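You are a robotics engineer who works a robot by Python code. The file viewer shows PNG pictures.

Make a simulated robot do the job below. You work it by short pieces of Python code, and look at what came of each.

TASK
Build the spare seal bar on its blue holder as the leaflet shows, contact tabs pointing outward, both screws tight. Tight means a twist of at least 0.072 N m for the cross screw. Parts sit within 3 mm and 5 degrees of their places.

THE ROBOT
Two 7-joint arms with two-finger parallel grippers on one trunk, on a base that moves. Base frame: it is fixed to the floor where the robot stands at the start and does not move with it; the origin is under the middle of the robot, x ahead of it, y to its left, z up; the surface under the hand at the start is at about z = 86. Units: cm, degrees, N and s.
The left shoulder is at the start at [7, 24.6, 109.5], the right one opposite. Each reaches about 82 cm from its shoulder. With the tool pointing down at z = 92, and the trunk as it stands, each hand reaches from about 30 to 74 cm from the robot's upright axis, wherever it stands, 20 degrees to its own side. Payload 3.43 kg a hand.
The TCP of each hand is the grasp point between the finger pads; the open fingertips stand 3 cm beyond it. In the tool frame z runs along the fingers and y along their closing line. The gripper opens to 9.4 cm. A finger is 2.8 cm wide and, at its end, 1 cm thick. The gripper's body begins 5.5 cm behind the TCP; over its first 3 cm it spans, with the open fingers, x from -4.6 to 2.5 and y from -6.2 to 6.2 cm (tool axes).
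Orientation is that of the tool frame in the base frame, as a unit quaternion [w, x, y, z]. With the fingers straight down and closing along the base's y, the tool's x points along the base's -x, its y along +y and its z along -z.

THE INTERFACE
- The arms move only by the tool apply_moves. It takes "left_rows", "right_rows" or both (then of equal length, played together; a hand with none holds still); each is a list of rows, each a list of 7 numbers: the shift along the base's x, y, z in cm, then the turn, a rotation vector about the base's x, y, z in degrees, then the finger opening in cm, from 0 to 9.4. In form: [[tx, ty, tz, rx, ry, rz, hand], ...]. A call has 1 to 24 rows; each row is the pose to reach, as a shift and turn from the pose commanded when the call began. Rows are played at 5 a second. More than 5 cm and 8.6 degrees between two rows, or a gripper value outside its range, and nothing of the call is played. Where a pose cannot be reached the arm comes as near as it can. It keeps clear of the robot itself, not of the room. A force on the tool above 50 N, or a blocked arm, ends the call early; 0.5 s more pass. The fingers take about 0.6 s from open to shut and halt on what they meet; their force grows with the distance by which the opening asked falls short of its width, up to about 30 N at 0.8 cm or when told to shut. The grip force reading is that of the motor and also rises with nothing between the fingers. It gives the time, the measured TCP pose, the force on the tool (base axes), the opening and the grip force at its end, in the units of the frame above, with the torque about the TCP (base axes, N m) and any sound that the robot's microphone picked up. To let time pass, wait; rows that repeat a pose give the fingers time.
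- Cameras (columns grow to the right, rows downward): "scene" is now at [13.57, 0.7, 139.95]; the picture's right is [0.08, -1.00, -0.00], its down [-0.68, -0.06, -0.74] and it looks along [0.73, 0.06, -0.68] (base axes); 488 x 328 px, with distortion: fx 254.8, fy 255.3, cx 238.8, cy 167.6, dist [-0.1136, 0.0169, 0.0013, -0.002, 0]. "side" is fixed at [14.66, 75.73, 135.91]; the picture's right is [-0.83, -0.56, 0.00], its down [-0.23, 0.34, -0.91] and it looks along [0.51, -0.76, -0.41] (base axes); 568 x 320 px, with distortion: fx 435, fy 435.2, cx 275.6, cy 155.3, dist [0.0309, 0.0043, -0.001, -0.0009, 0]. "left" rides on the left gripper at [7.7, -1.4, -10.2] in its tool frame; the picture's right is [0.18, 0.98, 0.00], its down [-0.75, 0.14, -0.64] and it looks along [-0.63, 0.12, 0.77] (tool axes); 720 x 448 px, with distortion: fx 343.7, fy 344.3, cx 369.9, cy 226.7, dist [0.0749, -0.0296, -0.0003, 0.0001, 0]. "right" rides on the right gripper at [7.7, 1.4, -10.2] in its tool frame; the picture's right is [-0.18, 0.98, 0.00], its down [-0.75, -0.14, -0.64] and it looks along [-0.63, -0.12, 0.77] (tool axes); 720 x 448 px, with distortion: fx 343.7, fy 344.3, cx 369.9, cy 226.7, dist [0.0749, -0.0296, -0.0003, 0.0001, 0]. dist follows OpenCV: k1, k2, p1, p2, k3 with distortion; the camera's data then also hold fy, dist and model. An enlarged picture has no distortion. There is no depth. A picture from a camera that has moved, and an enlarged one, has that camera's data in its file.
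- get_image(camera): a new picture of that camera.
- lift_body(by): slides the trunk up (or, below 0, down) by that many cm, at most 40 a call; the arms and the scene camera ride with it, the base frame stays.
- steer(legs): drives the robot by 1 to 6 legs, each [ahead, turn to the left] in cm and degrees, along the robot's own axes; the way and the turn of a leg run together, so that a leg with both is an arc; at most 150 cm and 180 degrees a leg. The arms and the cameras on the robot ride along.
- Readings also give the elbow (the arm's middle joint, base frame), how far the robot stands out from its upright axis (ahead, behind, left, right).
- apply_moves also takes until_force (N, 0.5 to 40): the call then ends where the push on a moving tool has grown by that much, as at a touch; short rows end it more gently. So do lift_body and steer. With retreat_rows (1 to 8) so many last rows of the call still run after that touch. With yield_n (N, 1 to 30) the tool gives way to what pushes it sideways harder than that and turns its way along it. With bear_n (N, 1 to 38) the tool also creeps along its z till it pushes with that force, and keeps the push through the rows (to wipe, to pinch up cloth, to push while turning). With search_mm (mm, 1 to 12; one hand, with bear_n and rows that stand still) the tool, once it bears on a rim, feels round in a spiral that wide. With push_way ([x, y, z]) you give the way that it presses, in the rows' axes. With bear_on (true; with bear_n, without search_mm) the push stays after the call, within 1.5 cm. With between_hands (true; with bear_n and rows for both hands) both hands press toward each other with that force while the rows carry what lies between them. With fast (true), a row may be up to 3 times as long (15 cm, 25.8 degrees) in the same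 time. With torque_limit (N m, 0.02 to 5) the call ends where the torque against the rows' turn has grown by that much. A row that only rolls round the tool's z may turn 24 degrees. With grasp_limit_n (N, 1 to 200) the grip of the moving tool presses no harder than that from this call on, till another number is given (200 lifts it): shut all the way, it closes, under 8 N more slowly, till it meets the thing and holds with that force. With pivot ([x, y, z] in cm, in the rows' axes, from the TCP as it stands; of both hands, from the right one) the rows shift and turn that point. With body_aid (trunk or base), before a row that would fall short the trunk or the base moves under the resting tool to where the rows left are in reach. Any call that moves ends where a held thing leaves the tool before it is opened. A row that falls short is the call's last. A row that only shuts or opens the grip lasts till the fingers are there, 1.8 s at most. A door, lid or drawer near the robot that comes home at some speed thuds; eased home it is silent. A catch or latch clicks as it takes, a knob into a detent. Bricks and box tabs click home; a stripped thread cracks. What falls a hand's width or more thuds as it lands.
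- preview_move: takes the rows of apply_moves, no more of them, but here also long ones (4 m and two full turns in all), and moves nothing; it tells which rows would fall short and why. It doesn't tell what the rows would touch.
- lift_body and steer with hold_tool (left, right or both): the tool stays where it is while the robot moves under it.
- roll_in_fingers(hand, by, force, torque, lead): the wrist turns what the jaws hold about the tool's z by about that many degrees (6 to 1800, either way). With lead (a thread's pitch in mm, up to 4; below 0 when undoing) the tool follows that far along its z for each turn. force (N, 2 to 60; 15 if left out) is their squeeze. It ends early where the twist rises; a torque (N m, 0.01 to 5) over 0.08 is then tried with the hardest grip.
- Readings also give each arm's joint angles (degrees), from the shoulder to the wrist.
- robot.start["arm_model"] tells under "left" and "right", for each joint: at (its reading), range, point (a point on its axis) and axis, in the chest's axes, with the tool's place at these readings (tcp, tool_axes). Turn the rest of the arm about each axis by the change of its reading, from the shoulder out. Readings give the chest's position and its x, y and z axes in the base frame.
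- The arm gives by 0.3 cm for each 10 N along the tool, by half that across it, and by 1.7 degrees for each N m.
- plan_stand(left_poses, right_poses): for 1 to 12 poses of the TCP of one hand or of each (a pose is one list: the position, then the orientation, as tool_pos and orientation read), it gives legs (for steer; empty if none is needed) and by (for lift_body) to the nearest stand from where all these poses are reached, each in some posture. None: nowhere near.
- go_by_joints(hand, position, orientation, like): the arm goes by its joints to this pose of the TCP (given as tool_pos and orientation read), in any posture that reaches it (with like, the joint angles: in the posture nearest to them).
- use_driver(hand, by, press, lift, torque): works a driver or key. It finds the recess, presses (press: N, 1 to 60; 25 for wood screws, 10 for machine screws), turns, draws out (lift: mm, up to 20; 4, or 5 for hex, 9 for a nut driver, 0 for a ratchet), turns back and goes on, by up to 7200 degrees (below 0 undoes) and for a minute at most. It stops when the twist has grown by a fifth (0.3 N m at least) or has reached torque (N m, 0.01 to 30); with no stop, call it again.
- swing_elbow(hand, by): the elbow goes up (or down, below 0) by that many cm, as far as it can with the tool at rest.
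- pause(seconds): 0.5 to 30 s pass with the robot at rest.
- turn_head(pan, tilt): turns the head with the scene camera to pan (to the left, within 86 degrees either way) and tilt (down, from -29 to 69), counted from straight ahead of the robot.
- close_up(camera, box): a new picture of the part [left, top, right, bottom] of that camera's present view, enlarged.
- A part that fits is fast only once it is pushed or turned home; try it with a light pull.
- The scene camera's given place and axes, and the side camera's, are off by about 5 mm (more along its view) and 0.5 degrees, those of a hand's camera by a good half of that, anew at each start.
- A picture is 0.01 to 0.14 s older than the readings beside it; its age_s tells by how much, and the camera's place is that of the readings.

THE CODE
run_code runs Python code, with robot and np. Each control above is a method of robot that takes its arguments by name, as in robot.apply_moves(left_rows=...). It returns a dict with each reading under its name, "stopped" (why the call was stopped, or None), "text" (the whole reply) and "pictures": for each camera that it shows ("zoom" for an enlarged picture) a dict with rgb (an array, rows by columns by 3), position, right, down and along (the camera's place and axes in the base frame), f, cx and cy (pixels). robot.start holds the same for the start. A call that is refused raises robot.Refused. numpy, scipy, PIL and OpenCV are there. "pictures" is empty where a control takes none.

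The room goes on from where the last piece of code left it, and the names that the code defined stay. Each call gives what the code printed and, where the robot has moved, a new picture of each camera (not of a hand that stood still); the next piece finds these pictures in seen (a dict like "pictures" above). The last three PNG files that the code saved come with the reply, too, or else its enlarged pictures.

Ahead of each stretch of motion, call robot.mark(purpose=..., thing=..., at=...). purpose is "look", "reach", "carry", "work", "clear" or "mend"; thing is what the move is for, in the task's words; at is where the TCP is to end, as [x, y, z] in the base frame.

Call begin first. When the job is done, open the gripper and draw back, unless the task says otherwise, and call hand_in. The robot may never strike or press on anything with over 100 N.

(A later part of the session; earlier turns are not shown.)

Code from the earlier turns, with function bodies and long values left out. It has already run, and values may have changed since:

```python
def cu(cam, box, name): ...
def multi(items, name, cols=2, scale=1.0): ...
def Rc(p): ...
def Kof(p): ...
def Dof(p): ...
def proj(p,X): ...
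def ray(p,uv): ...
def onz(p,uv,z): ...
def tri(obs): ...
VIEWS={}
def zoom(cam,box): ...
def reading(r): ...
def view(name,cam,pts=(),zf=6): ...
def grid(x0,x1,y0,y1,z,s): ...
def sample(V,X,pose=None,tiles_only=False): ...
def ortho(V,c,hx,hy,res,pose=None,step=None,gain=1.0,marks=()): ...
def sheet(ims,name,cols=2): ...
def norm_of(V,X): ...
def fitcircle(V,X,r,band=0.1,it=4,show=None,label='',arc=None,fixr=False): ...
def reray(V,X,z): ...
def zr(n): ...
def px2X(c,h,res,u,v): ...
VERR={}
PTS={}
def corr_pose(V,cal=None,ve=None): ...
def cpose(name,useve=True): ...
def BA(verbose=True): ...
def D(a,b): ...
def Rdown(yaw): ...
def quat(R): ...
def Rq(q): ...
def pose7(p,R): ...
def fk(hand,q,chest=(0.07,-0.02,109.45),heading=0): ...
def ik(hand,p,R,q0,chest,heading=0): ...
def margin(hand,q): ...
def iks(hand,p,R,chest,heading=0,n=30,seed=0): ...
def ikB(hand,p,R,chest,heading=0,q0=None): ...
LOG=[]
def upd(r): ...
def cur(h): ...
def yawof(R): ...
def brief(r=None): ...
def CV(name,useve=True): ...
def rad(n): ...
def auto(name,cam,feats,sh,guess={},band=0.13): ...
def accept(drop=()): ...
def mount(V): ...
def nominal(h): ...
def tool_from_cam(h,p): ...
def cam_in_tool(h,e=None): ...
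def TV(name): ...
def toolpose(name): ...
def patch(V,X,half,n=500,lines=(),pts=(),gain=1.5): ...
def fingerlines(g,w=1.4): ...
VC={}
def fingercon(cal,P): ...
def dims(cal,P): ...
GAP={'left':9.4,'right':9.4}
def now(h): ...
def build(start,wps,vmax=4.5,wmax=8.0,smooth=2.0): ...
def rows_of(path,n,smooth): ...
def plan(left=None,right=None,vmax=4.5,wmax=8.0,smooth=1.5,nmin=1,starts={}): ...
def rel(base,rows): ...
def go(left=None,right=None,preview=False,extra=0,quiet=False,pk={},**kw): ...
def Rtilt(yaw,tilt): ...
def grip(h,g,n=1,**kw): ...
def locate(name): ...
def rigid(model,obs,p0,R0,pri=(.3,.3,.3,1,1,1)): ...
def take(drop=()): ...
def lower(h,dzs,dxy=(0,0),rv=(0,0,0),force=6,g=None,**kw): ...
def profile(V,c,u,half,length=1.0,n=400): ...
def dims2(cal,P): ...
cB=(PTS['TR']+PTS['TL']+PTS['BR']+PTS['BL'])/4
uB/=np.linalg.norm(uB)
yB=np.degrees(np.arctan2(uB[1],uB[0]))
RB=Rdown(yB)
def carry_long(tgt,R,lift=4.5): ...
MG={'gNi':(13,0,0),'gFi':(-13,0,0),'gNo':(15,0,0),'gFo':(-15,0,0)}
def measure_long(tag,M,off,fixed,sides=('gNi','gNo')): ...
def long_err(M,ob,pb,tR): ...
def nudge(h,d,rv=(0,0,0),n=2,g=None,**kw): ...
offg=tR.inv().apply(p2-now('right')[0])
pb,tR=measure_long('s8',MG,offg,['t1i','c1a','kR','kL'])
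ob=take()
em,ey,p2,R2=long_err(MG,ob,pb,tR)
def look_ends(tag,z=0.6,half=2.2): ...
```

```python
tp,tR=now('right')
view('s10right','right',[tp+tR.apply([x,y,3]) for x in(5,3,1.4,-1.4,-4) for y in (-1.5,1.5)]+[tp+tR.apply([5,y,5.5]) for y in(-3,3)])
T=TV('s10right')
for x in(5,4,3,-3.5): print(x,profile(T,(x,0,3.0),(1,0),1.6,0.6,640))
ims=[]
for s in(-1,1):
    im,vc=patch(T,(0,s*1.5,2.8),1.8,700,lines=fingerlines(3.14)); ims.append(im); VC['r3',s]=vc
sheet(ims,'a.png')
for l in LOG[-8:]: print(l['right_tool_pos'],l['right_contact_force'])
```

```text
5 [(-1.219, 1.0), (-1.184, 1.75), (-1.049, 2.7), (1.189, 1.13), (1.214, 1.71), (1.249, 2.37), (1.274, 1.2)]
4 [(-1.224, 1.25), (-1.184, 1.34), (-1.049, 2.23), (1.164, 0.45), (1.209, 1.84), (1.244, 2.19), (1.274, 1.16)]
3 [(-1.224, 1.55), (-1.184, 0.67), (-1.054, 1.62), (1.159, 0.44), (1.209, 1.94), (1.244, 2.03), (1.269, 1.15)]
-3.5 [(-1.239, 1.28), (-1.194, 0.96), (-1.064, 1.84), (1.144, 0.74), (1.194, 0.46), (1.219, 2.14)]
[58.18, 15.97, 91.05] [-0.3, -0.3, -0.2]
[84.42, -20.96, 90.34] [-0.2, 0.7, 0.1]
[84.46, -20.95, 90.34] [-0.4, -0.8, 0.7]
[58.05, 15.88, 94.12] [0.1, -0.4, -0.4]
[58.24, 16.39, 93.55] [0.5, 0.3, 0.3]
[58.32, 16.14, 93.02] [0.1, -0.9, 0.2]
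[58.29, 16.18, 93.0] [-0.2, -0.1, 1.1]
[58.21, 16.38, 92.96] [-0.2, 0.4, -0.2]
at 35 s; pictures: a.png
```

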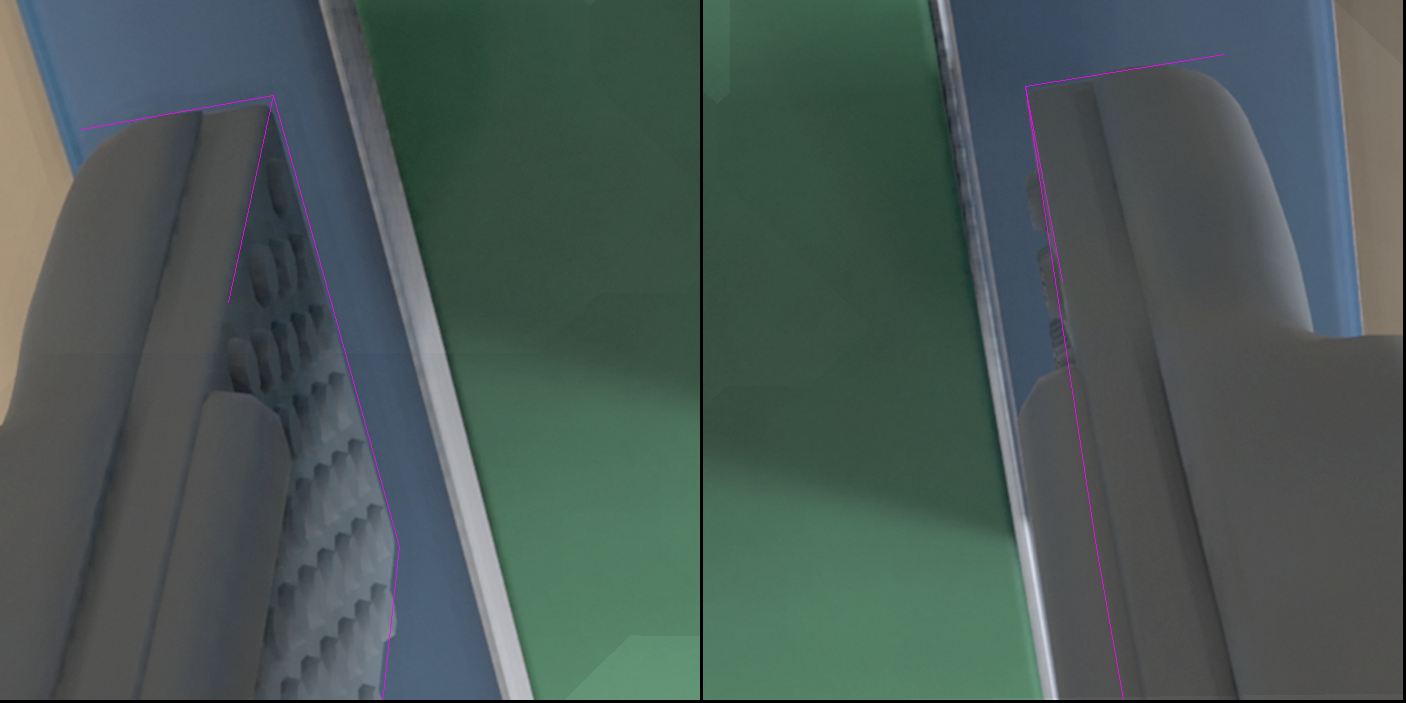

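```python
chh=(PTS['hNi']+PTS['hFi'])/2; uhh=PTS['hFi']-PTS['hNi']; yhh=np.degrees(np.arctan2(uhh[1],uhh[0])); print(chh,yhh)
tp,tR=now('right'); zh=chh[2]-0.12-0.25+3.05
e0=np.array([0.05,-0.2,0])
Rw=[(tp+[0,0,4],tR,3.0,3.0),((chh[0],chh[1]-0.2,96.5),Rdown(yhh-0.3),2.0),(np.r_[chh[:2],zh+1.5]+e0,Rdown(yhh-0.3),2.0,3.0),(np.r_[chh[:2],zh]+e0,Rdown(yhh-0.3),2.0,1.2)]
robot.mark(purpose='reach',thing='heater strip',at=[float(chh[0]),float(chh[1]),float(zh)])
r=go(right=Rw)
tp,tR=now('right')
view('s11right','right',[tp+tR.apply([x,0,2.7]) for x in(5,3,1,-1.4,-4)]+[tp+tR.apply([4,-9,1.2]),tp+tR.apply([4,-7.5,1.2])])
T=TV('s11right')
for x in(5,4,3,-3.5): print(x,profile(T,(x,0,2.7),(1,0),0.7,0.6,400))
print(tR.inv().apply(chh-tp))
sheet([patch(T,(0,0,2.7),2,600,lines=fingerlines(2.14))[0]],'a.png')
```

```text
[ 85.584 -16.717  88.013] -11.998072168436504
t 39.3 stopped None
  left [56.01, 47.14, 104.31] yaw -88.23 z [ 0.015 -0.422 -0.906] gap 9.4 grip 0.0 F [-0.4, 0.3, -0.5] T [0.0, 0.01, 0.0] q [136.6, 105.7, 72.3, 106.7, -1.0, -153.7, -8.4]
  right [85.7, -17.0, 90.55] yaw -12.52 z [-0.004  0.004 -1.   ] gap 2.09 grip 0.0 F [0.6, 1.0, -0.3] T [0.05, 0.01, 0.03] q [116.4, 12.0, 35.4, 61.0, -17.0, -80.1, 60.5]
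   ["right joints allow a turn about the tool's z of: [140.0, -260.0]"]
   right 18 rows; at [ 85.571 -16.968  90.551] yaw -12.61 miss [-0.063 -0.051 -0.143] [ 0.182  0.079 -0.315]
5 [(-0.286, 0.2), (-0.251, 0.17), (-0.195, 0.75), (-0.167, 0.84), (0.279, 0.32), (0.296, 0.62), (0.314, 0.2), (0.328, 0.4)]
4 [(-0.282, 0.16), (-0.188, 0.41), (-0.16, 0.7), (0.286, 0.27), (0.304, 0.49), (0.325, 0.31), (0.335, 0.21)]
3 [(-0.282, 0.13), (-0.181, 0.41), (-0.153, 0.52), (0.296, 0.22), (0.311, 0.28), (0.328, 0.31), (0.346, 0.39)]
-3.5 [(-0.128, 1.03), (0.398, 0.43)]
[0.037 0.241 2.538]
at 39 s; pictures: scene, right, side, a.png
```

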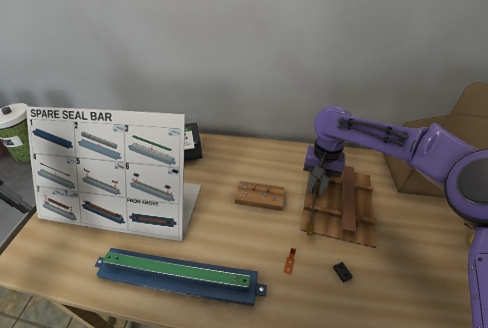

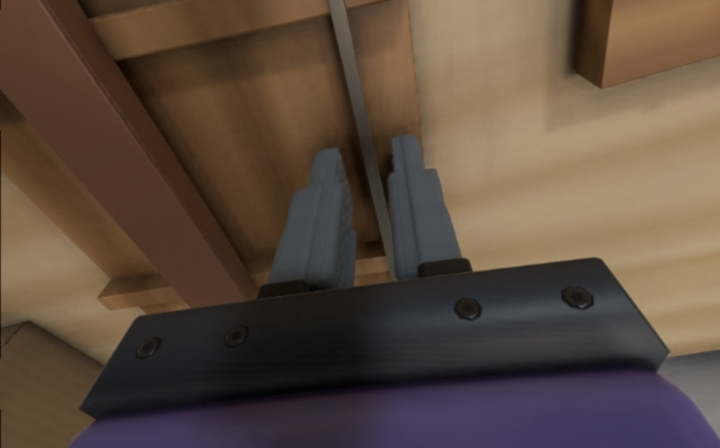

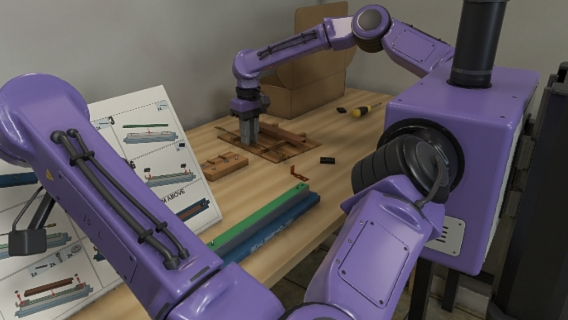

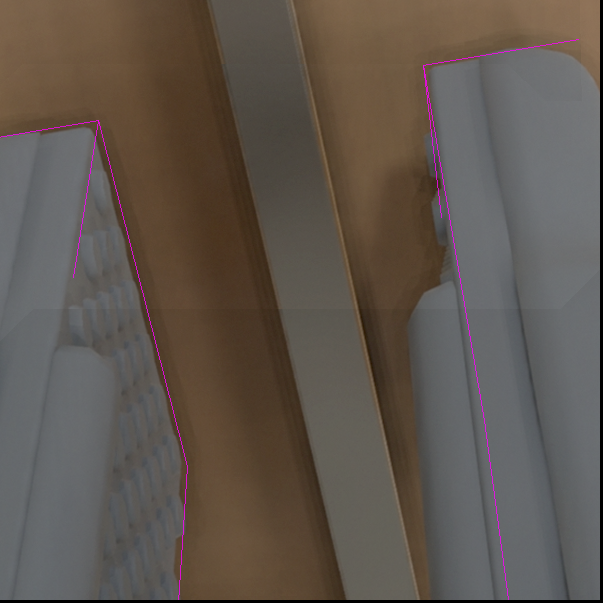

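```python
r=grip('right',0,grasp_limit_n=12)
tp,tR=now('right')
view('s12right','right',[tp+tR.apply([x,0,2.7]) for x in(5,3,1,-1.4,-4)])
T=TV('s12right')
for x in(5,4,3,2): print(x,profile(T,(x,0,2.6),(1,0),0.7,0.6,400))
sh=[]
auto('s12scene','scene',['t1i','c1a','kR','kL','w1','w2'],sh); accept(); locate('s12scene')
auto('s12scene','scene',['hNo','hNi','hFi'],sh); take()
sheet([patch(T,(1,0,2.7),2,600)[0]]+sh[-3:],'a.png',4)
```

```text
t 40.9 stopped None
  left [56.01, 47.15, 104.31] yaw -88.23 z [ 0.015 -0.422 -0.906] gap 9.4 grip 0.0 F [0.4, 0.0, -0.1] T [0.02, 0.0, 0.02] q [136.6, 105.7, 72.3, 106.7, -1.0, -153.7, -8.4]
  right [85.68, -16.99, 90.57] yaw -12.52 z [-0.004  0.004 -1.   ] gap 0.43 grip 12.9 F [-0.2, -0.3, -0.1] T [-0.03, 0.02, 0.0] q [116.5, 12.0, 35.4, 61.0, -16.9, -80.1, 60.5]
   ["right joints allow a turn about the tool's z of: [140.0, -260.0]"]
5 [(-0.402, 0.2), (-0.363, 0.18), (-0.311, 0.83), (-0.282, 0.86), (0.163, 0.36), (0.177, 0.68), (0.198, 0.22), (0.212, 0.4)]
4 [(-0.307, 0.44), (-0.279, 0.71), (0.167, 0.27), (0.184, 0.48), (0.202, 0.34), (0.216, 0.25)]
3 [(-0.405, 0.11), (-0.304, 0.46), (-0.275, 0.51), (0.17, 0.2), (0.188, 0.28), (0.205, 0.29), (0.219, 0.43)]
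2 [(-0.3, 0.52), (-0.272, 0.26), (0.177, 0.21), (0.209, 0.27), (0.223, 0.71)]
s12scene t1i [62.1   -8.286 86.016] d [ 0.006 -0.008] r 0.303 e 0.006
s12scene c1a [ 62.993 -20.154  86.793] d [-0.003 -0.006] r 0.294 e 0.006
s12scene kR [56.925 -2.413 86.688] d [-0.024 -0.001] r 0.442 e 0.009
s12scene kL [59.278 34.888 86.687] d [ 0.002 -0.024] r 0.442 e 0.011
s12scene w1 [85.081  3.128 88.028] d [-0.024  0.005] r 0.754 e 0.010
s12scene w2 [82.106 -2.418 88.027] d [-0.024 -0.01 ] r 0.757 e 0.009
locate s12scene [-0.012 -0.006  0.014  0.011 -0.01   0.005] res 0.018645215299135882
s12scene hNo [ 70.978 -13.694  88.014] d [ 0.074 -0.095] r 0.316 e 0.007
s12scene hNi [ 72.936 -14.139  88.014] d [ 0.07  -0.124] r 0.295 e 0.006
s12scene hFi [ 98.679 -19.905  88.012] d [ 0.378 -0.485] r 0.254 e 0.017
at 41 s; pictures: scene, right, side
```

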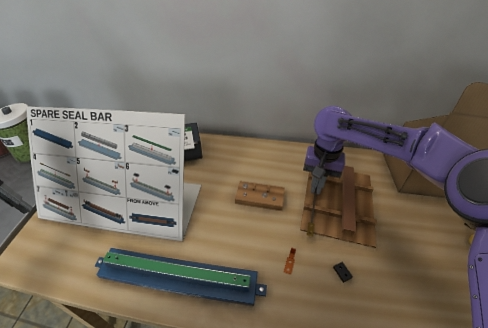

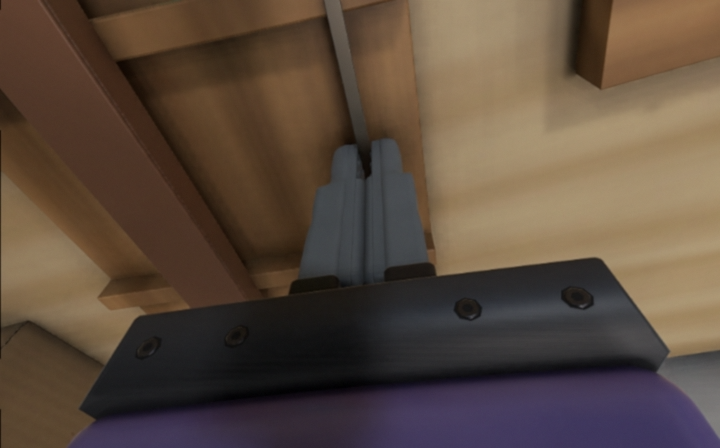

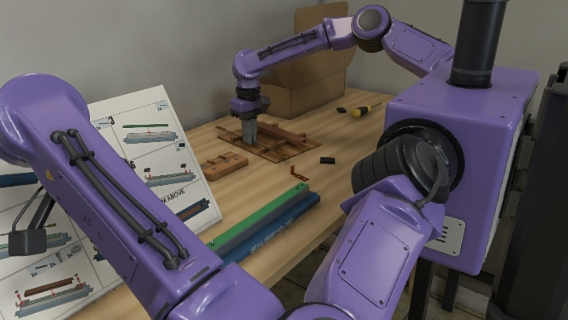

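```python
tp,tR=now('right')
offh=tR.inv().apply(chh+[0.07,-0.2,0]-tp); print(offh); offh[1]=0
tgt=cB-RB.apply(offh); tgt[2]=cB[2]+1.05+0.15+0.45+offh[2]; print(tgt)
robot.mark(purpose='carry',thing='heater strip',at=[float(tgt[0]),float(tgt[1]),93.2])
r=carry_long(tgt+[0.12,0.25,0],Rdown(yB+0.1))
MH={'hNi':(13,0,0),'hFi':(-13,0,0),'hNo':(15,0,0),'hFo':(-15,0,0)}
pb,tR=measure_long('s13',MH,offh,['t1i','c1a','kR','kL'])
```

```text
[-0.099  0.062  2.557]
[58.1   16.136 94.098]
t 45.9 stopped None
  left [56.01, 47.17, 104.3] yaw -88.23 z [ 0.015 -0.422 -0.906] gap 9.4 grip 0.1 F [0.9, -0.8, 0.4] T [0.0, 0.01, 0.03] q [136.7, 105.8, 72.1, 106.7, -1.1, -153.6, -8.6]
  right [58.2, 16.48, 93.77] yaw 86.84 z [ 0.001  0.001 -1.   ] gap 0.43 grip 13.3 F [-0.1, 0.2, -0.3] T [0.02, 0.0, -0.01] q [123.6, -14.2, 68.3, 84.7, -29.1, -79.6, 20.4]
   ["right joints allow a turn about the tool's z of: [30.0, -240.0]"]
   right 22 rows; at [58.197 16.51  93.743] yaw 86.58 miss [-0.022  0.124 -0.355] [ 0.158 -0.068  0.169]
s13scene t1i [62.106 -8.286 86.016] d [ 0.012 -0.008] r 0.307 e 0.004
s13scene c1a [ 62.983 -20.147  86.793] d [-0.014  0.001] r 0.296 e 0.010
s13scene kR [56.925 -2.414 86.688] d [-0.023 -0.003] r 0.441 e 0.012
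s13scene kL [59.29  34.903 86.687] d [ 0.014 -0.008] r 0.440 e 0.013
locate s13scene [ 0.003 -0.     0.009 -0.004  0.004  0.022] res 0.02043943620364519
s13left kL [59.31  34.772 86.687] d [0.034 0.061] r 0.468 e 0.011
locate s13left [-0.011  0.037 -0.04   0.066  0.016 -0.003] res 0.004193393312365165
s13scene hNi [57.394  3.587 91.15 ] d [-0.036 -0.051] r 0.328 e 0.006
s13scene hFi [58.829 29.639 91.223] d [-0.152  0.047] r 0.316 e 0.007
s13scene hNo [57.286  1.587 91.144] d [-0.025 -0.055] r 0.330 e 0.005
s13scene hFo [58.944 31.628 91.229] d [-0.157  0.039] r 0.315 e 0.004
s13left hFi [58.785 29.27  91.223] d [-0.196 -0.322] r 0.307 e 0.015
s13left hFo [58.912 31.238 91.229] d [-0.189 -0.351] r 0.344 e 0.004
s13side hNi [57.461  3.439 91.15 ] d [ 0.03 -0.2 ] r 0.289 e 0.016
s13side hNo [57.309  1.445 91.144] d [-0.002 -0.197] r 0.282 e 0.010
at 46 s; pictures: scene, right, side, a.png
```

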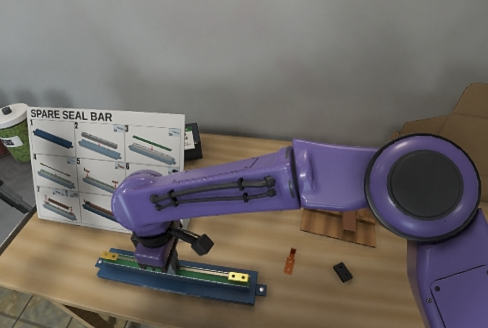

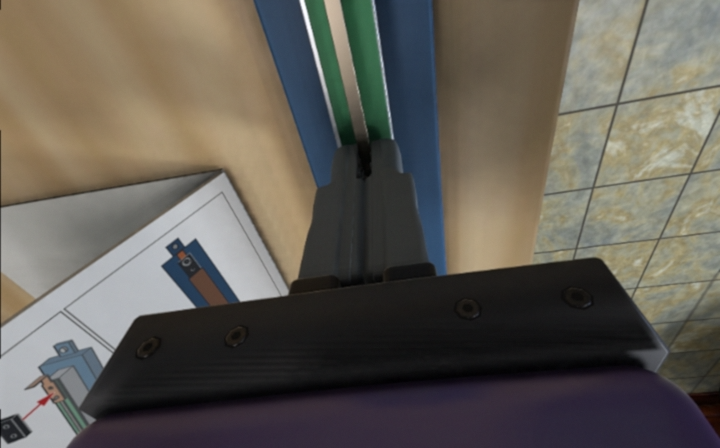

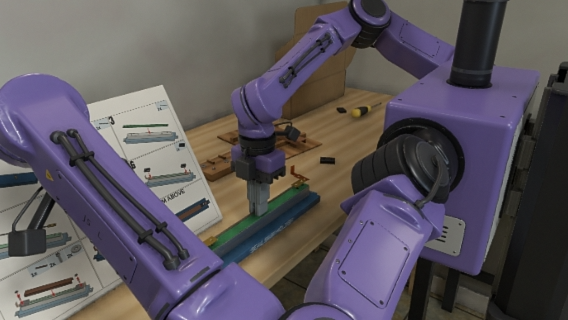

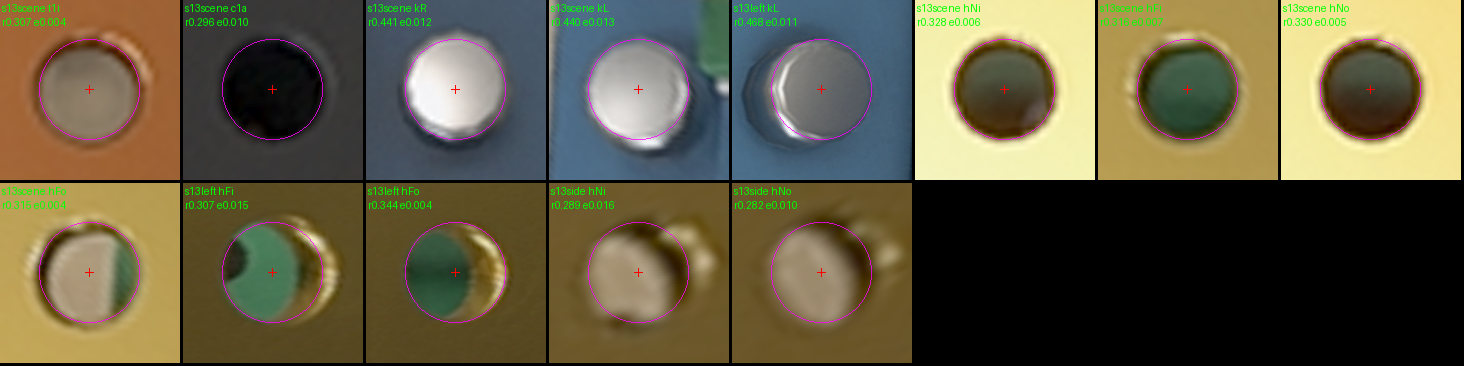

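```python
ob=take(); em,ey,p2,R2=long_err(MH,ob,pb,tR); print(em,ey)
offh=tR.inv().apply(p2-now('right')[0]); print(offh)
```

```text
rigid d [-0.151 -0.06   0.131  0.196 -0.012  0.344] +- [0.008 0.01  0.012 0.055 0.499 0.035] res [ 0.008 -0.     0.004 -0.005  0.009  0.002 -0.017 -0.003  0.007  0.006 -0.002 -0.017  0.019  0.004 -0.015 -0.004]
right pin hole - pin foot [0.088 0.313 1.345]
left pin hole - pin foot [-0.189  0.329  1.508]
yaw 86.92308261649802 bar 86.31122966816474
[-0.051  0.321  1.426] 0.6118529483332793
[-0.03   0.147  2.425]
at 46 s; pictures: none, as the robot has not moved
```

```python
r=nudge('right',(0.05,-0.32,0),(-0.15,0,-0.65),n=1)
pb,tR=measure_long('s14',MH,offh,['t1i','c1a','kR','kL'])
ob=take(); em,ey,p2,R2=long_err(MH,ob,pb,tR); print(em,ey)
```

```text
t 46.8 stopped None
  left [56.0, 47.18, 104.3] yaw -88.23 z [ 0.015 -0.422 -0.906] gap 9.4 grip 0.0 F [-0.4, -0.3, 0.0] T [-0.04, 0.03, -0.03] q [136.7, 105.8, 72.1, 106.7, -1.1, -153.6, -8.6]
  right [58.23, 16.23, 93.97] yaw 85.95 z [ 0.003 -0.    -1.   ] gap 0.43 grip 12.8 F [0.6, -0.2, -0.8] T [0.0, 0.02, -0.01] q [124.0, -13.8, 68.1, 85.1, -28.8, -79.5, 20.9]
   ["right joints allow a turn about the tool's z of: [30.0, -240.0]"]
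   cam-based [58.302 16.116 93.996] yaw 85.84 [ 0.002  0.003 -1.   ]
s14scene t1i [62.101 -8.278 86.016] d [ 0.007 -0.   ] r 0.306 e 0.006
s14scene c1a [ 62.985 -20.144  86.793] d [-0.012  0.004] r 0.294 e 0.007
s14scene kR [56.915 -2.404 86.688] d [-0.033  0.007] r 0.440 e 0.017
s14scene kL [59.276 34.895 86.687] d [ 0.001 -0.017] r 0.443 e 0.009
locate s14scene [ 0.004 -0.013  0.017  0.008  0.002  0.015] res 0.024582200699383654
s14left kL [59.28  34.736 86.687] d [0.004 0.024] r 0.422 e 0.010
locate s14left [ 0.008  0.049 -0.048  0.083  0.001  0.015] res 0.004824892075115977
s14scene hNi [57.226  3.332 91.531] d [0.006 0.134] r 0.333 e 0.005
s14scene hFi [59.024 29.238 91.609] d [-0.081  0.108] r 0.316 e 0.006
s14scene hNo [57.093  1.34  91.525] d [0.018 0.138] r 0.330 e 0.005
s14scene hFo [59.145 31.204 91.615] d [-0.105  0.08 ] r 0.294 e 0.006
s14left hFi [59.075 29.408 91.609] d [-0.03   0.279] r 0.313 e 0.007
s14left hFo [59.219 31.346 91.615] d [-0.031  0.222] r 0.337 e 0.004
s14side hNi [57.183  3.542 91.531] d [-0.037  0.344] r 0.296 e 0.008
s14side hNo [57.026  1.542 91.525] d [-0.05  0.34] r 0.259 e 0.011
rigid d [ 0.018  0.144 -0.1    0.092 -0.007  0.208] +- [0.009 0.01  0.012 0.06  0.499 0.037] res [ 0.    -0.006  0.013 -0.012 -0.001 -0.001 -0.005 -0.032 -0.02  -0.    -0.017 -0.025  0.016  0.001 -0.006  0.002]
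right pin hole - pin foot [0.016 0.078 1.519]
left pin hole - pin foot [0.133 0.07  1.639]
yaw 86.05121963360007 bar 86.31122966816474
[0.074 0.074 1.579] -0.2600100345646723
at 47 s; pictures: scene, side, a.png
```

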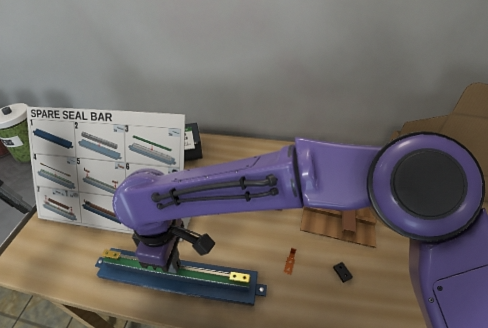

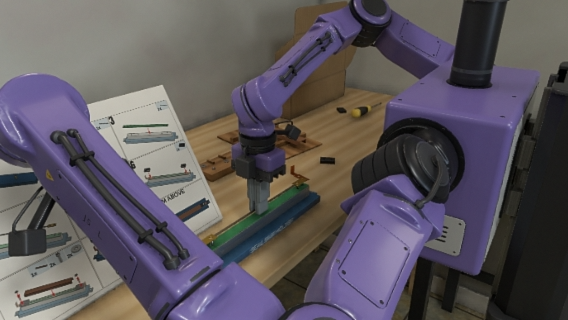

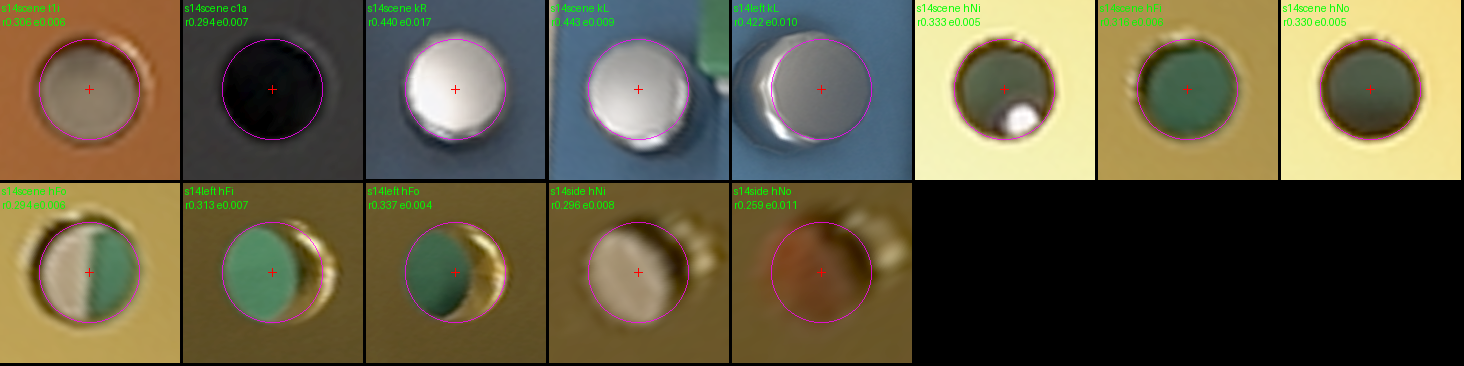

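```python
offh=tR.inv().apply(p2-now('right')[0])
r=nudge('right',(-0.07,-0.07,-0.28),(-0.1,0,0.2),n=1)
pb,tR=measure_long('s15',MH,offh,['t1i','c1a','kR','kL'])
ob=take(); em,ey,p2,R2=long_err(MH,ob,pb,tR); print(em,ey)
```

```text
t 47.4 stopped None
  left [56.0, 47.17, 104.3] yaw -88.23 z [ 0.015 -0.422 -0.906] gap 9.4 grip 0.1 F [-0.4, 0.0, -0.1] T [0.02, -0.02, -0.01] q [136.7, 105.8, 72.1, 106.7, -1.1, -153.6, -8.6]
  right [58.17, 16.09, 93.74] yaw 85.95 z [ 0.003 -0.    -1.   ] gap 0.43 grip 12.9 F [-0.6, -0.3, -0.2] T [0.02, 0.01, 0.01] q [124.0, -13.6, 67.9, 85.6, -29.1, -79.0, 21.0]
   ["right joints allow a turn about the tool's z of: [30.0, -240.0]"]
   cam-based [58.246 16.164 93.803] yaw 85.75 [ 0.004  0.002 -1.   ]
s15scene t1i [62.099 -8.297 86.016] d [ 0.004 -0.019] r 0.302 e 0.004
s15scene c1a [ 62.979 -20.154  86.793] d [-0.017 -0.006] r 0.296 e 0.005
s15scene kR [56.922 -2.416 86.688] d [-0.026 -0.005] r 0.437 e 0.012
s15scene kL [59.265 34.904 86.687] d [-0.01  -0.008] r 0.443 e 0.014
locate s15scene [ 0.011  0.004 -0.005  0.004 -0.003  0.004] res 0.016192434774263038
s15left kL [59.277 34.723 86.687] d [0.001 0.011] r 0.421 e 0.008
locate s15left [ 0.01   0.053 -0.051  0.09  -0.     0.017] res 0.00511364748191443
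s15scene hNi [57.148  3.2   91.248] d [-0.019 -0.189] r 0.327 e 0.006
s15scene hFi [58.971 29.142 91.308] d [-0.122 -0.176] r 0.320 e 0.006
s15scene hNo [57.007  1.205 91.243] d [-0.013 -0.19 ] r 0.328 e 0.005
s15scene hFo [59.109 31.139 91.312] d [-0.132 -0.173] r 0.319 e 0.008
s15left hFi [58.996 29.16  91.308] d [-0.096 -0.158] r 0.315 e 0.007
s15left hFo [59.142 31.1   91.312] d [-0.098 -0.213] r 0.339 e 0.005
s15side hNi [57.125  3.308 91.248] d [-0.043 -0.082] r 0.294 e 0.014
s15side hNo [56.972  1.336 91.243] d [-0.048 -0.059] r 0.300 e 0.009
rigid d [-0.048 -0.179 -0.034  0.148 -0.011  0.268] +- [0.008 0.01  0.012 0.059 0.499 0.035] res [-0.002 -0.003  0.004 -0.012 -0.005 -0.004  0.005 -0.015 -0.016  0.006 -0.012 -0.021  0.004  0.005  0.002 -0.002]
right pin hole - pin foot [-0.09  -0.054  1.289]
left pin hole - pin foot [ 0.041 -0.064  1.416]
yaw 86.0210129536977 bar 86.31122966816474
[-0.024 -0.059  1.352] -0.2902167144670358
at 47 s; pictures: scene, side, a.png
```

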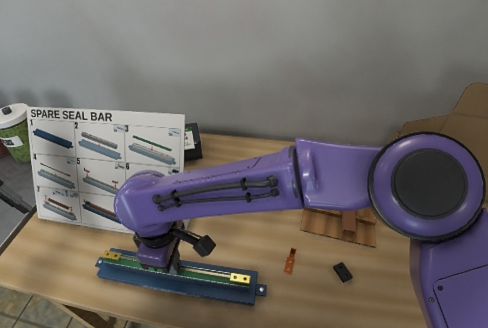

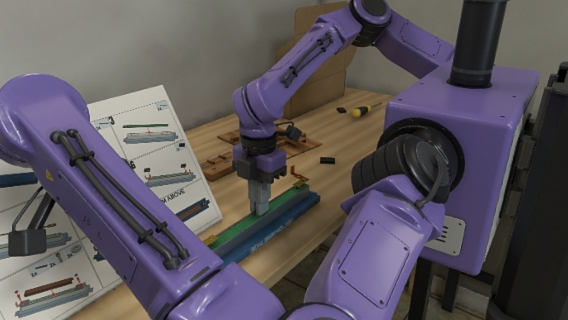

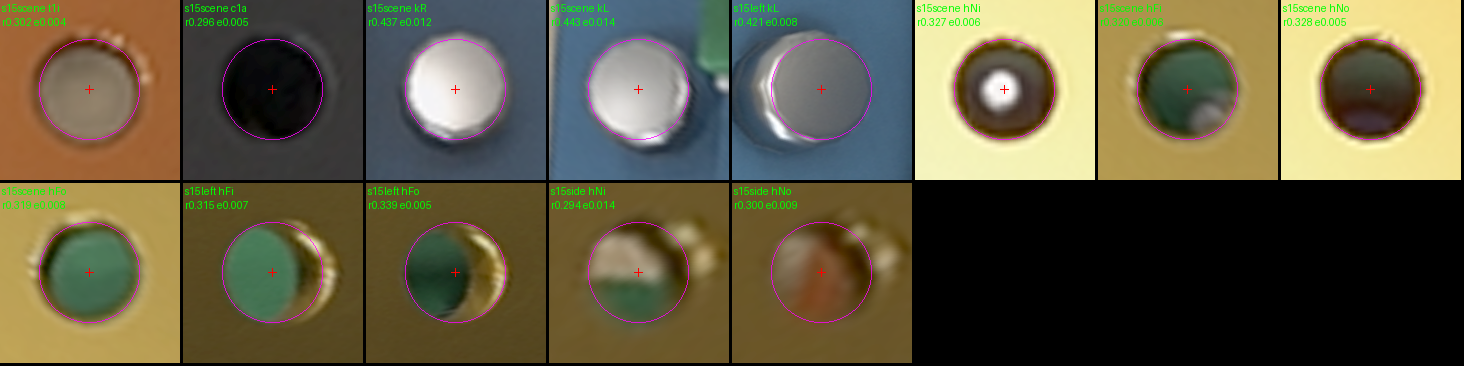

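```python
r=lower('right',[0.1,0.25,0.4,0.52,0.62],dxy=(0.05,0.05),rv=(0,0,0.25),force=3.5)
look_ends('s16',0.7)
```

```text
t 48.8 stopped None
  left [55.99, 47.16, 104.31] yaw -88.23 z [ 0.015 -0.422 -0.906] gap 9.4 grip 0.1 F [0.3, -0.4, 0.2] T [-0.02, 0.0, -0.03] q [136.7, 105.8, 72.1, 106.7, -1.1, -153.6, -8.6]
  right [58.38, 16.14, 93.18] yaw 86.51 z [-0.    -0.003 -1.   ] gap 0.44 grip 13.1 F [1.0, 0.2, 1.9] T [-0.12, 0.01, 0.04] q [123.4, -14.1, 67.4, 85.0, -29.3, -78.9, 20.2]
   ["right joints allow a turn about the tool's z of: [30.0, -240.0]"]
   cam-based [58.281 16.132 93.314] yaw 86.33 [ 0.    -0.002 -1.   ]
at 49 s; pictures: scene, right, side, a.png
```

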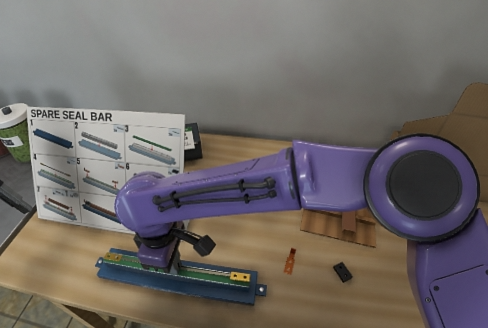

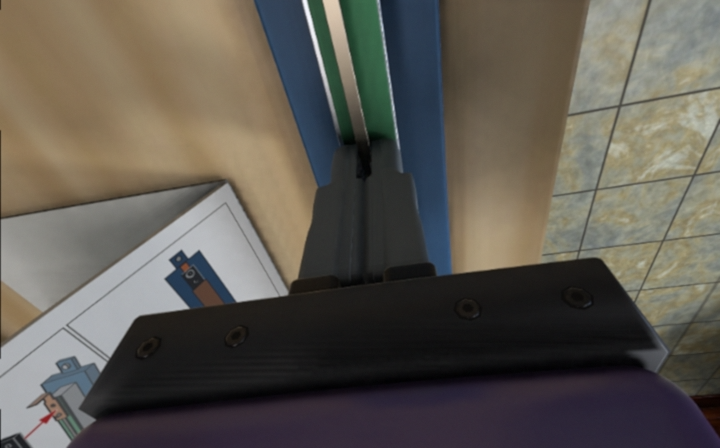

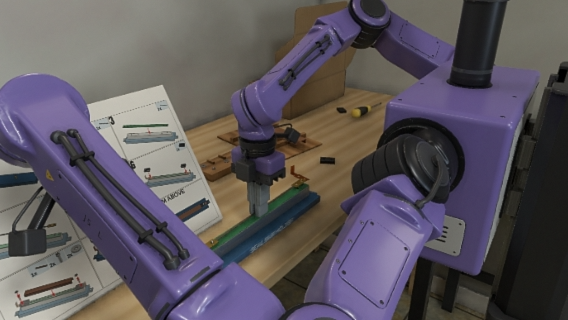

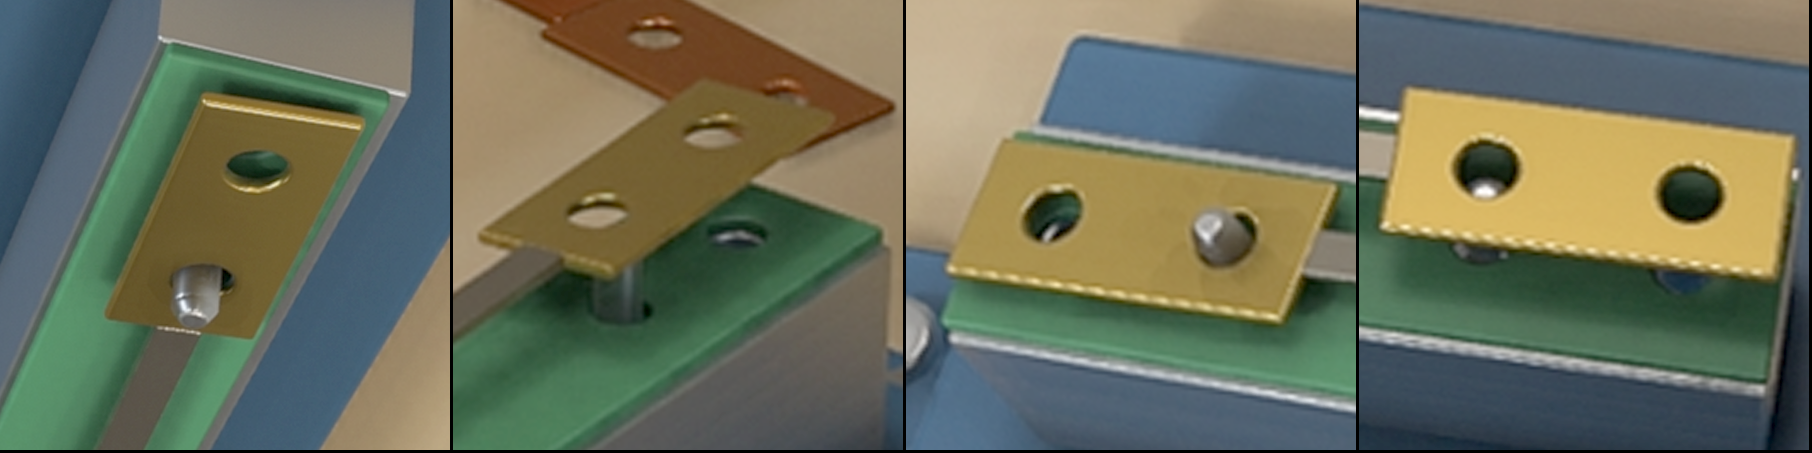

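```python
sh=[]
auto('s16scene','scene',['t1i','c1a','kR','kL'],sh); accept(); locate('s16scene')
Gs={'hNi':cB-13*uB+[0.1,0,1.25],'hNo':cB-15*uB+[0.1,0,1.3],'hFi':cB+13*uB+[0,0,.55],'hFo':cB+15*uB+[0,0,.5]}
auto('s16scene','scene',list(Gs),sh,Gs); auto('s16side','side',['hNi','hNo'],sh,Gs)
ob=take(); sheet(sh,'b.png',10)
def tri2(ob,n):
    A=np.zeros((3,3)); b=np.zeros(3)
    for (v,m),o in ob.items():
        if m!=n: continue
        Rn,t=corr_pose(VIEWS[v],ve=VERR.get(v)); d=Rn@np.r_[o,1]; d/=np.linalg.norm(d); M=np.eye(3)-np.outer(d,d); A+=M; b+=M@t
    return np.linalg.solve(A,b)
print(tri2(ob,'hNi')-(cB-13*uB),tri2(ob,'hNo')-(cB-15*uB))
X=cB-13*uB+[0,0,1.05]
sheet([patch(CV('s16scene'),X,0.8,500,pts=[X])[0],patch(CV('s16side'),X,0.8,500,pts=[X])[0]],'a.png')
```

```text
s16scene t1i [62.104 -8.3   86.016] d [ 0.01  -0.022] r 0.305 e 0.007
s16scene c1a [ 62.995 -20.16   86.793] d [-0.002 -0.012] r 0.296 e 0.007
s16scene kR [56.957 -2.412 86.688] d [ 0.009 -0.   ] r 0.411 e 0.009
s16scene kL [59.277 34.892 86.687] d [ 0.001 -0.02 ] r 0.441 e 0.012
locate s16scene [-0.002 -0.004  0.001  0.014  0.002  0.006] res 0.01084209772632487
s16scene hNi [57.474  3.25  91.141] d [ 0.104 -0.011] r 0.312 e 0.008
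s16scene hNo [57.359  1.258 91.191] d [ 0.118 -0.007] r 0.309 e 0.006
s16scene hFi [59.016 29.248 90.441] d [0.074 0.04 ] r 0.320 e 0.006
s16scene hFo [59.131 31.223 90.391] d [0.06 0.02] r 0.299 e 0.011
s16side hNi [57.466  3.415 91.141] d [0.096 0.154] r 0.263 e 0.014
s16side hNo [57.35   1.485 91.191] d [0.109 0.22 ] r 0.239 e 0.012
[ 0.268 -0.     1.15 ] [0.307 0.002 1.162]
at 49 s; pictures: b.png, a.png
```

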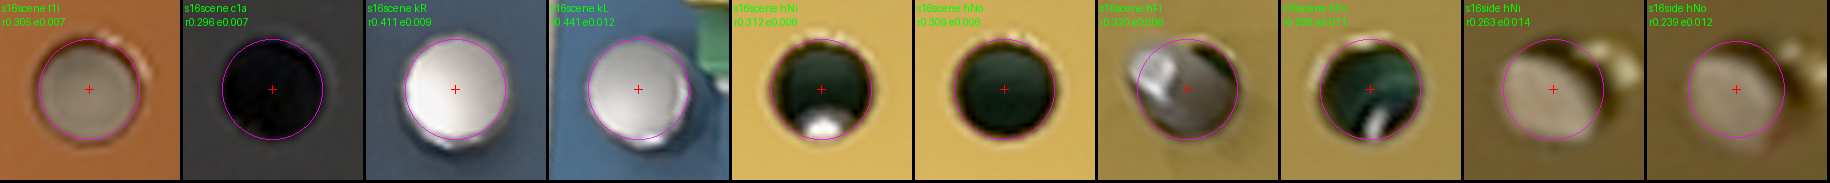

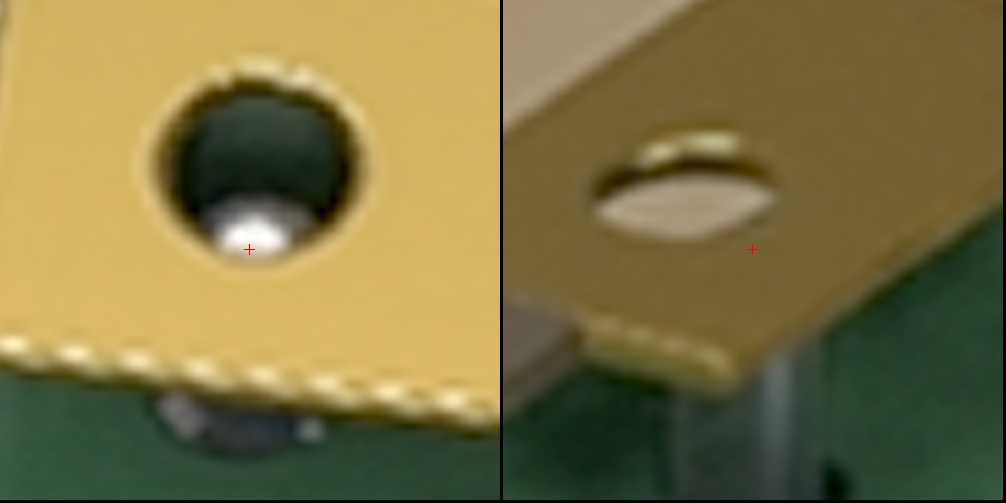

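```python
robot.mark(purpose='mend',thing='heater strip',at=[58.1,16.15,93.2])
r=nudge('right',(-0.14,0,0),(0,0,-0.35),n=2)
look_ends('s17',0.7)
```

```text
t 49.4 stopped None
  left [55.99, 47.15, 104.31] yaw -88.23 z [ 0.015 -0.422 -0.906] gap 9.4 grip 0.0 F [-1.5, 0.1, 0.1] T [0.03, 0.01, -0.04] q [136.7, 105.8, 72.1, 106.7, -1.1, -153.6, -8.6]
  right [58.36, 16.14, 93.18] yaw 86.35 z [ 0.003 -0.003 -1.   ] gap 0.43 grip 13.2 F [-0.3, -1.0, 1.5] T [-0.01, 0.02, 0.12] q [123.5, -14.2, 67.4, 85.0, -29.3, -78.8, 20.3]
   ["right joints allow a turn about the tool's z of: [30.0, -240.0]"]
   cam-based [58.392 16.145 93.169] yaw 86.17 [ 0.003 -0.002 -1.   ]
at 49 s; pictures: scene, side, a.png
```

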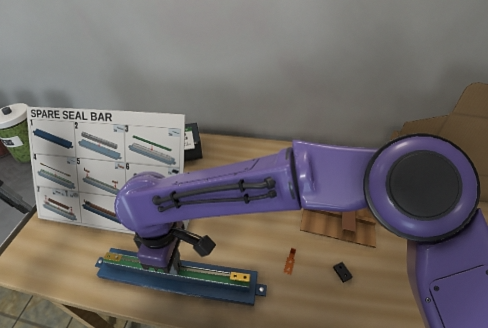

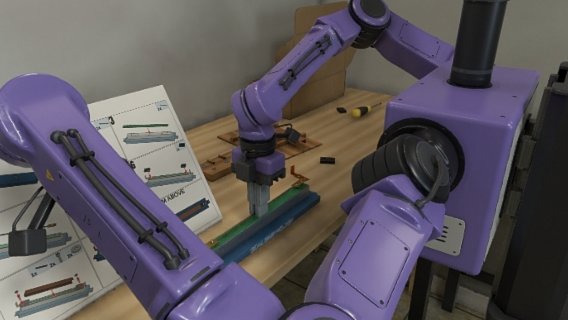

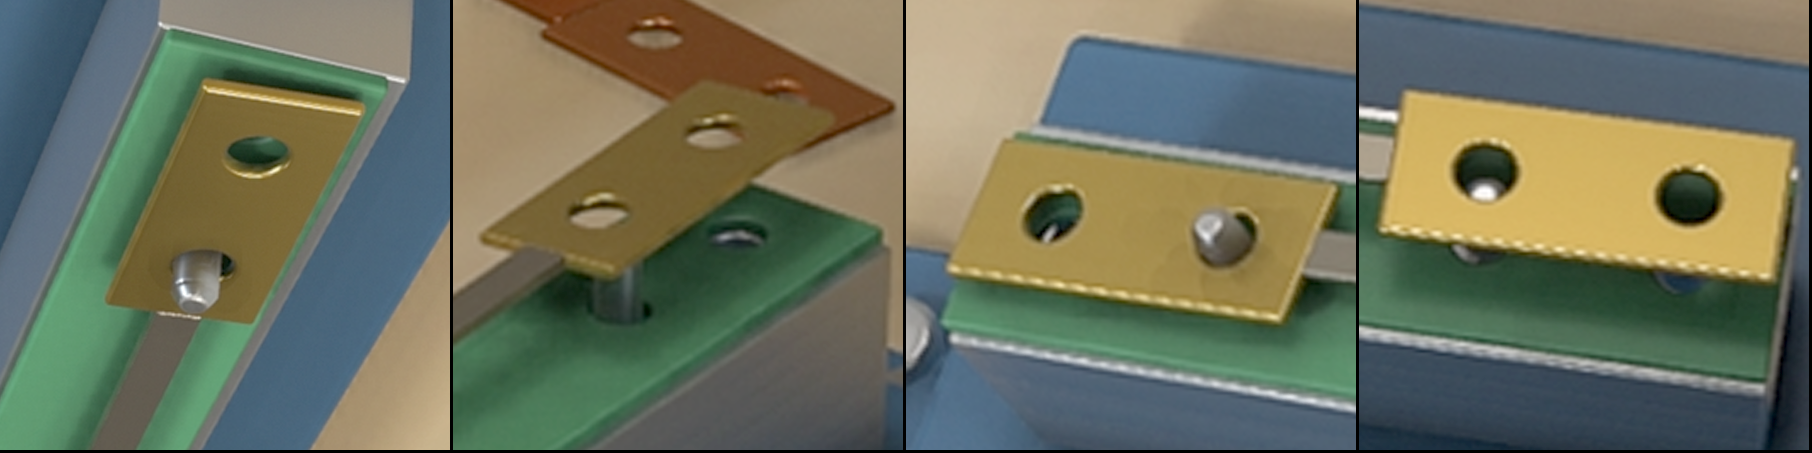

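```python
r=nudge('right',(-0.16,0,0.06),(0,0,0),n=2)
look_ends('s18',0.7)
```

```text
t 50.2 stopped None
  left [56.01, 47.17, 104.3] yaw -88.23 z [ 0.015 -0.422 -0.906] gap 9.4 grip 0.1 F [0.6, -0.5, 0.4] T [0.02, 0.01, 0.01] q [136.7, 105.8, 72.1, 106.7, -1.1, -153.6, -8.6]
  right [58.12, 16.14, 93.34] yaw 86.11 z [ 0.003 -0.    -1.   ] gap 0.43 grip 12.7 F [0.8, 0.0, 0.8] T [-0.04, -0.01, 0.0] q [123.9, -14.1, 67.4, 85.7, -29.3, -78.4, 20.8]
   ["right joints allow a turn about the tool's z of: [30.0, -240.0]"]
   cam-based [58.103 16.051 93.196] yaw 85.86 [ 0.004 -0.002 -1.   ]
at 50 s; pictures: scene, side, a.png
```

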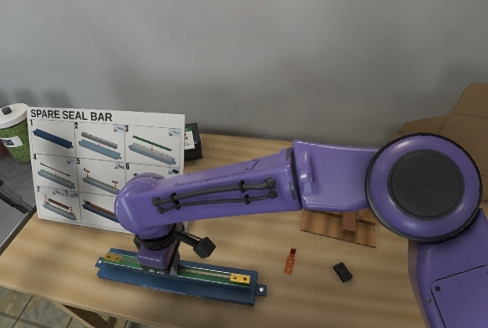

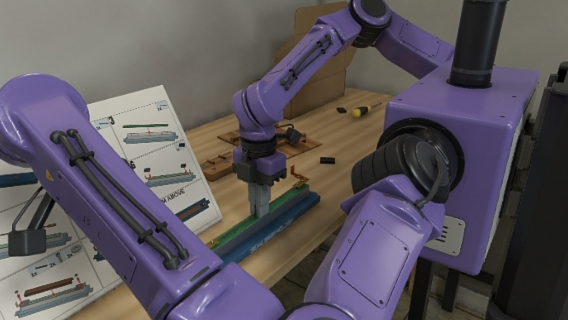

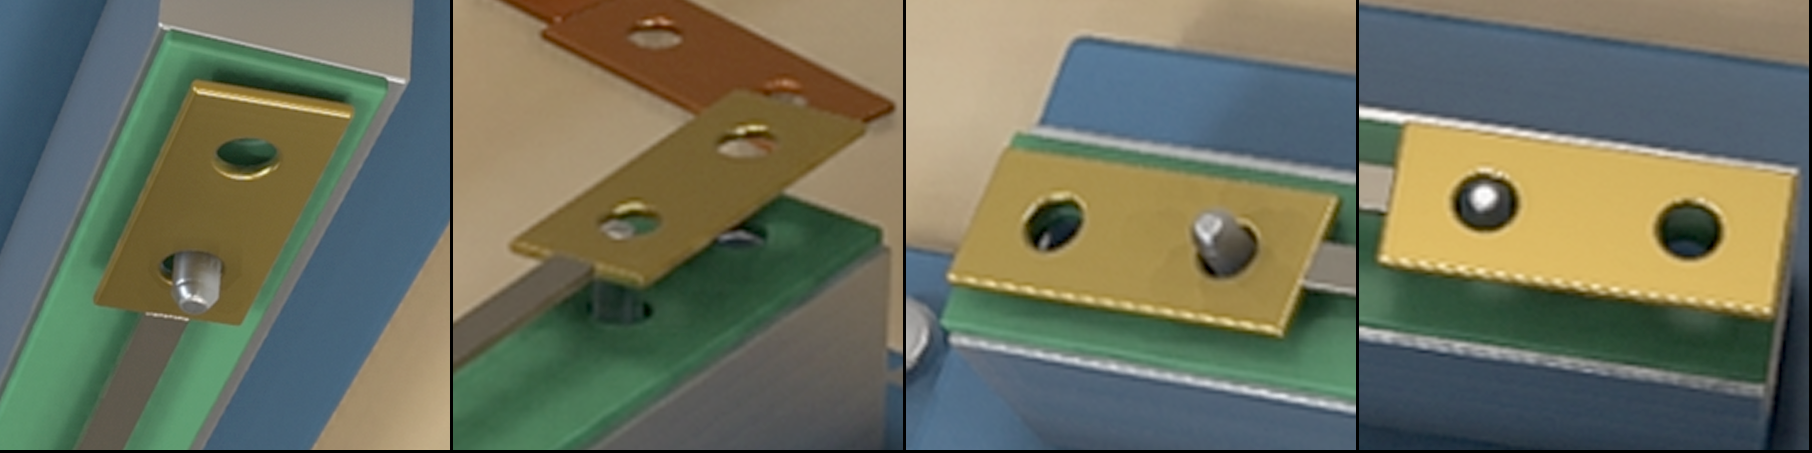

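```python
robot.mark(purpose='clear',thing='heater strip',at=[58.1,16.1,97])
r=grip('right',1.6)
look_ends('s19',0.4)
```

```text
t 50.7 stopped None
  left [55.99, 47.16, 104.32] yaw -88.23 z [ 0.015 -0.422 -0.906] gap 9.4 grip 0.0 F [0.2, 0.6, -0.3] T [0.0, 0.0, -0.03] q [136.7, 105.8, 72.1, 106.7, -1.1, -153.6, -8.6]
  right [58.1, 16.15, 93.35] yaw 86.11 z [ 0.003 -0.    -1.   ] gap 1.64 grip 0.3 F [0.1, -0.4, 0.0] T [-0.03, 0.0, 0.02] q [123.8, -14.1, 67.4, 85.6, -29.2, -78.5, 20.8]
   ["right joints allow a turn about the tool's z of: [30.0, -240.0]"]
at 51 s; pictures: scene, right, side, a.png
```

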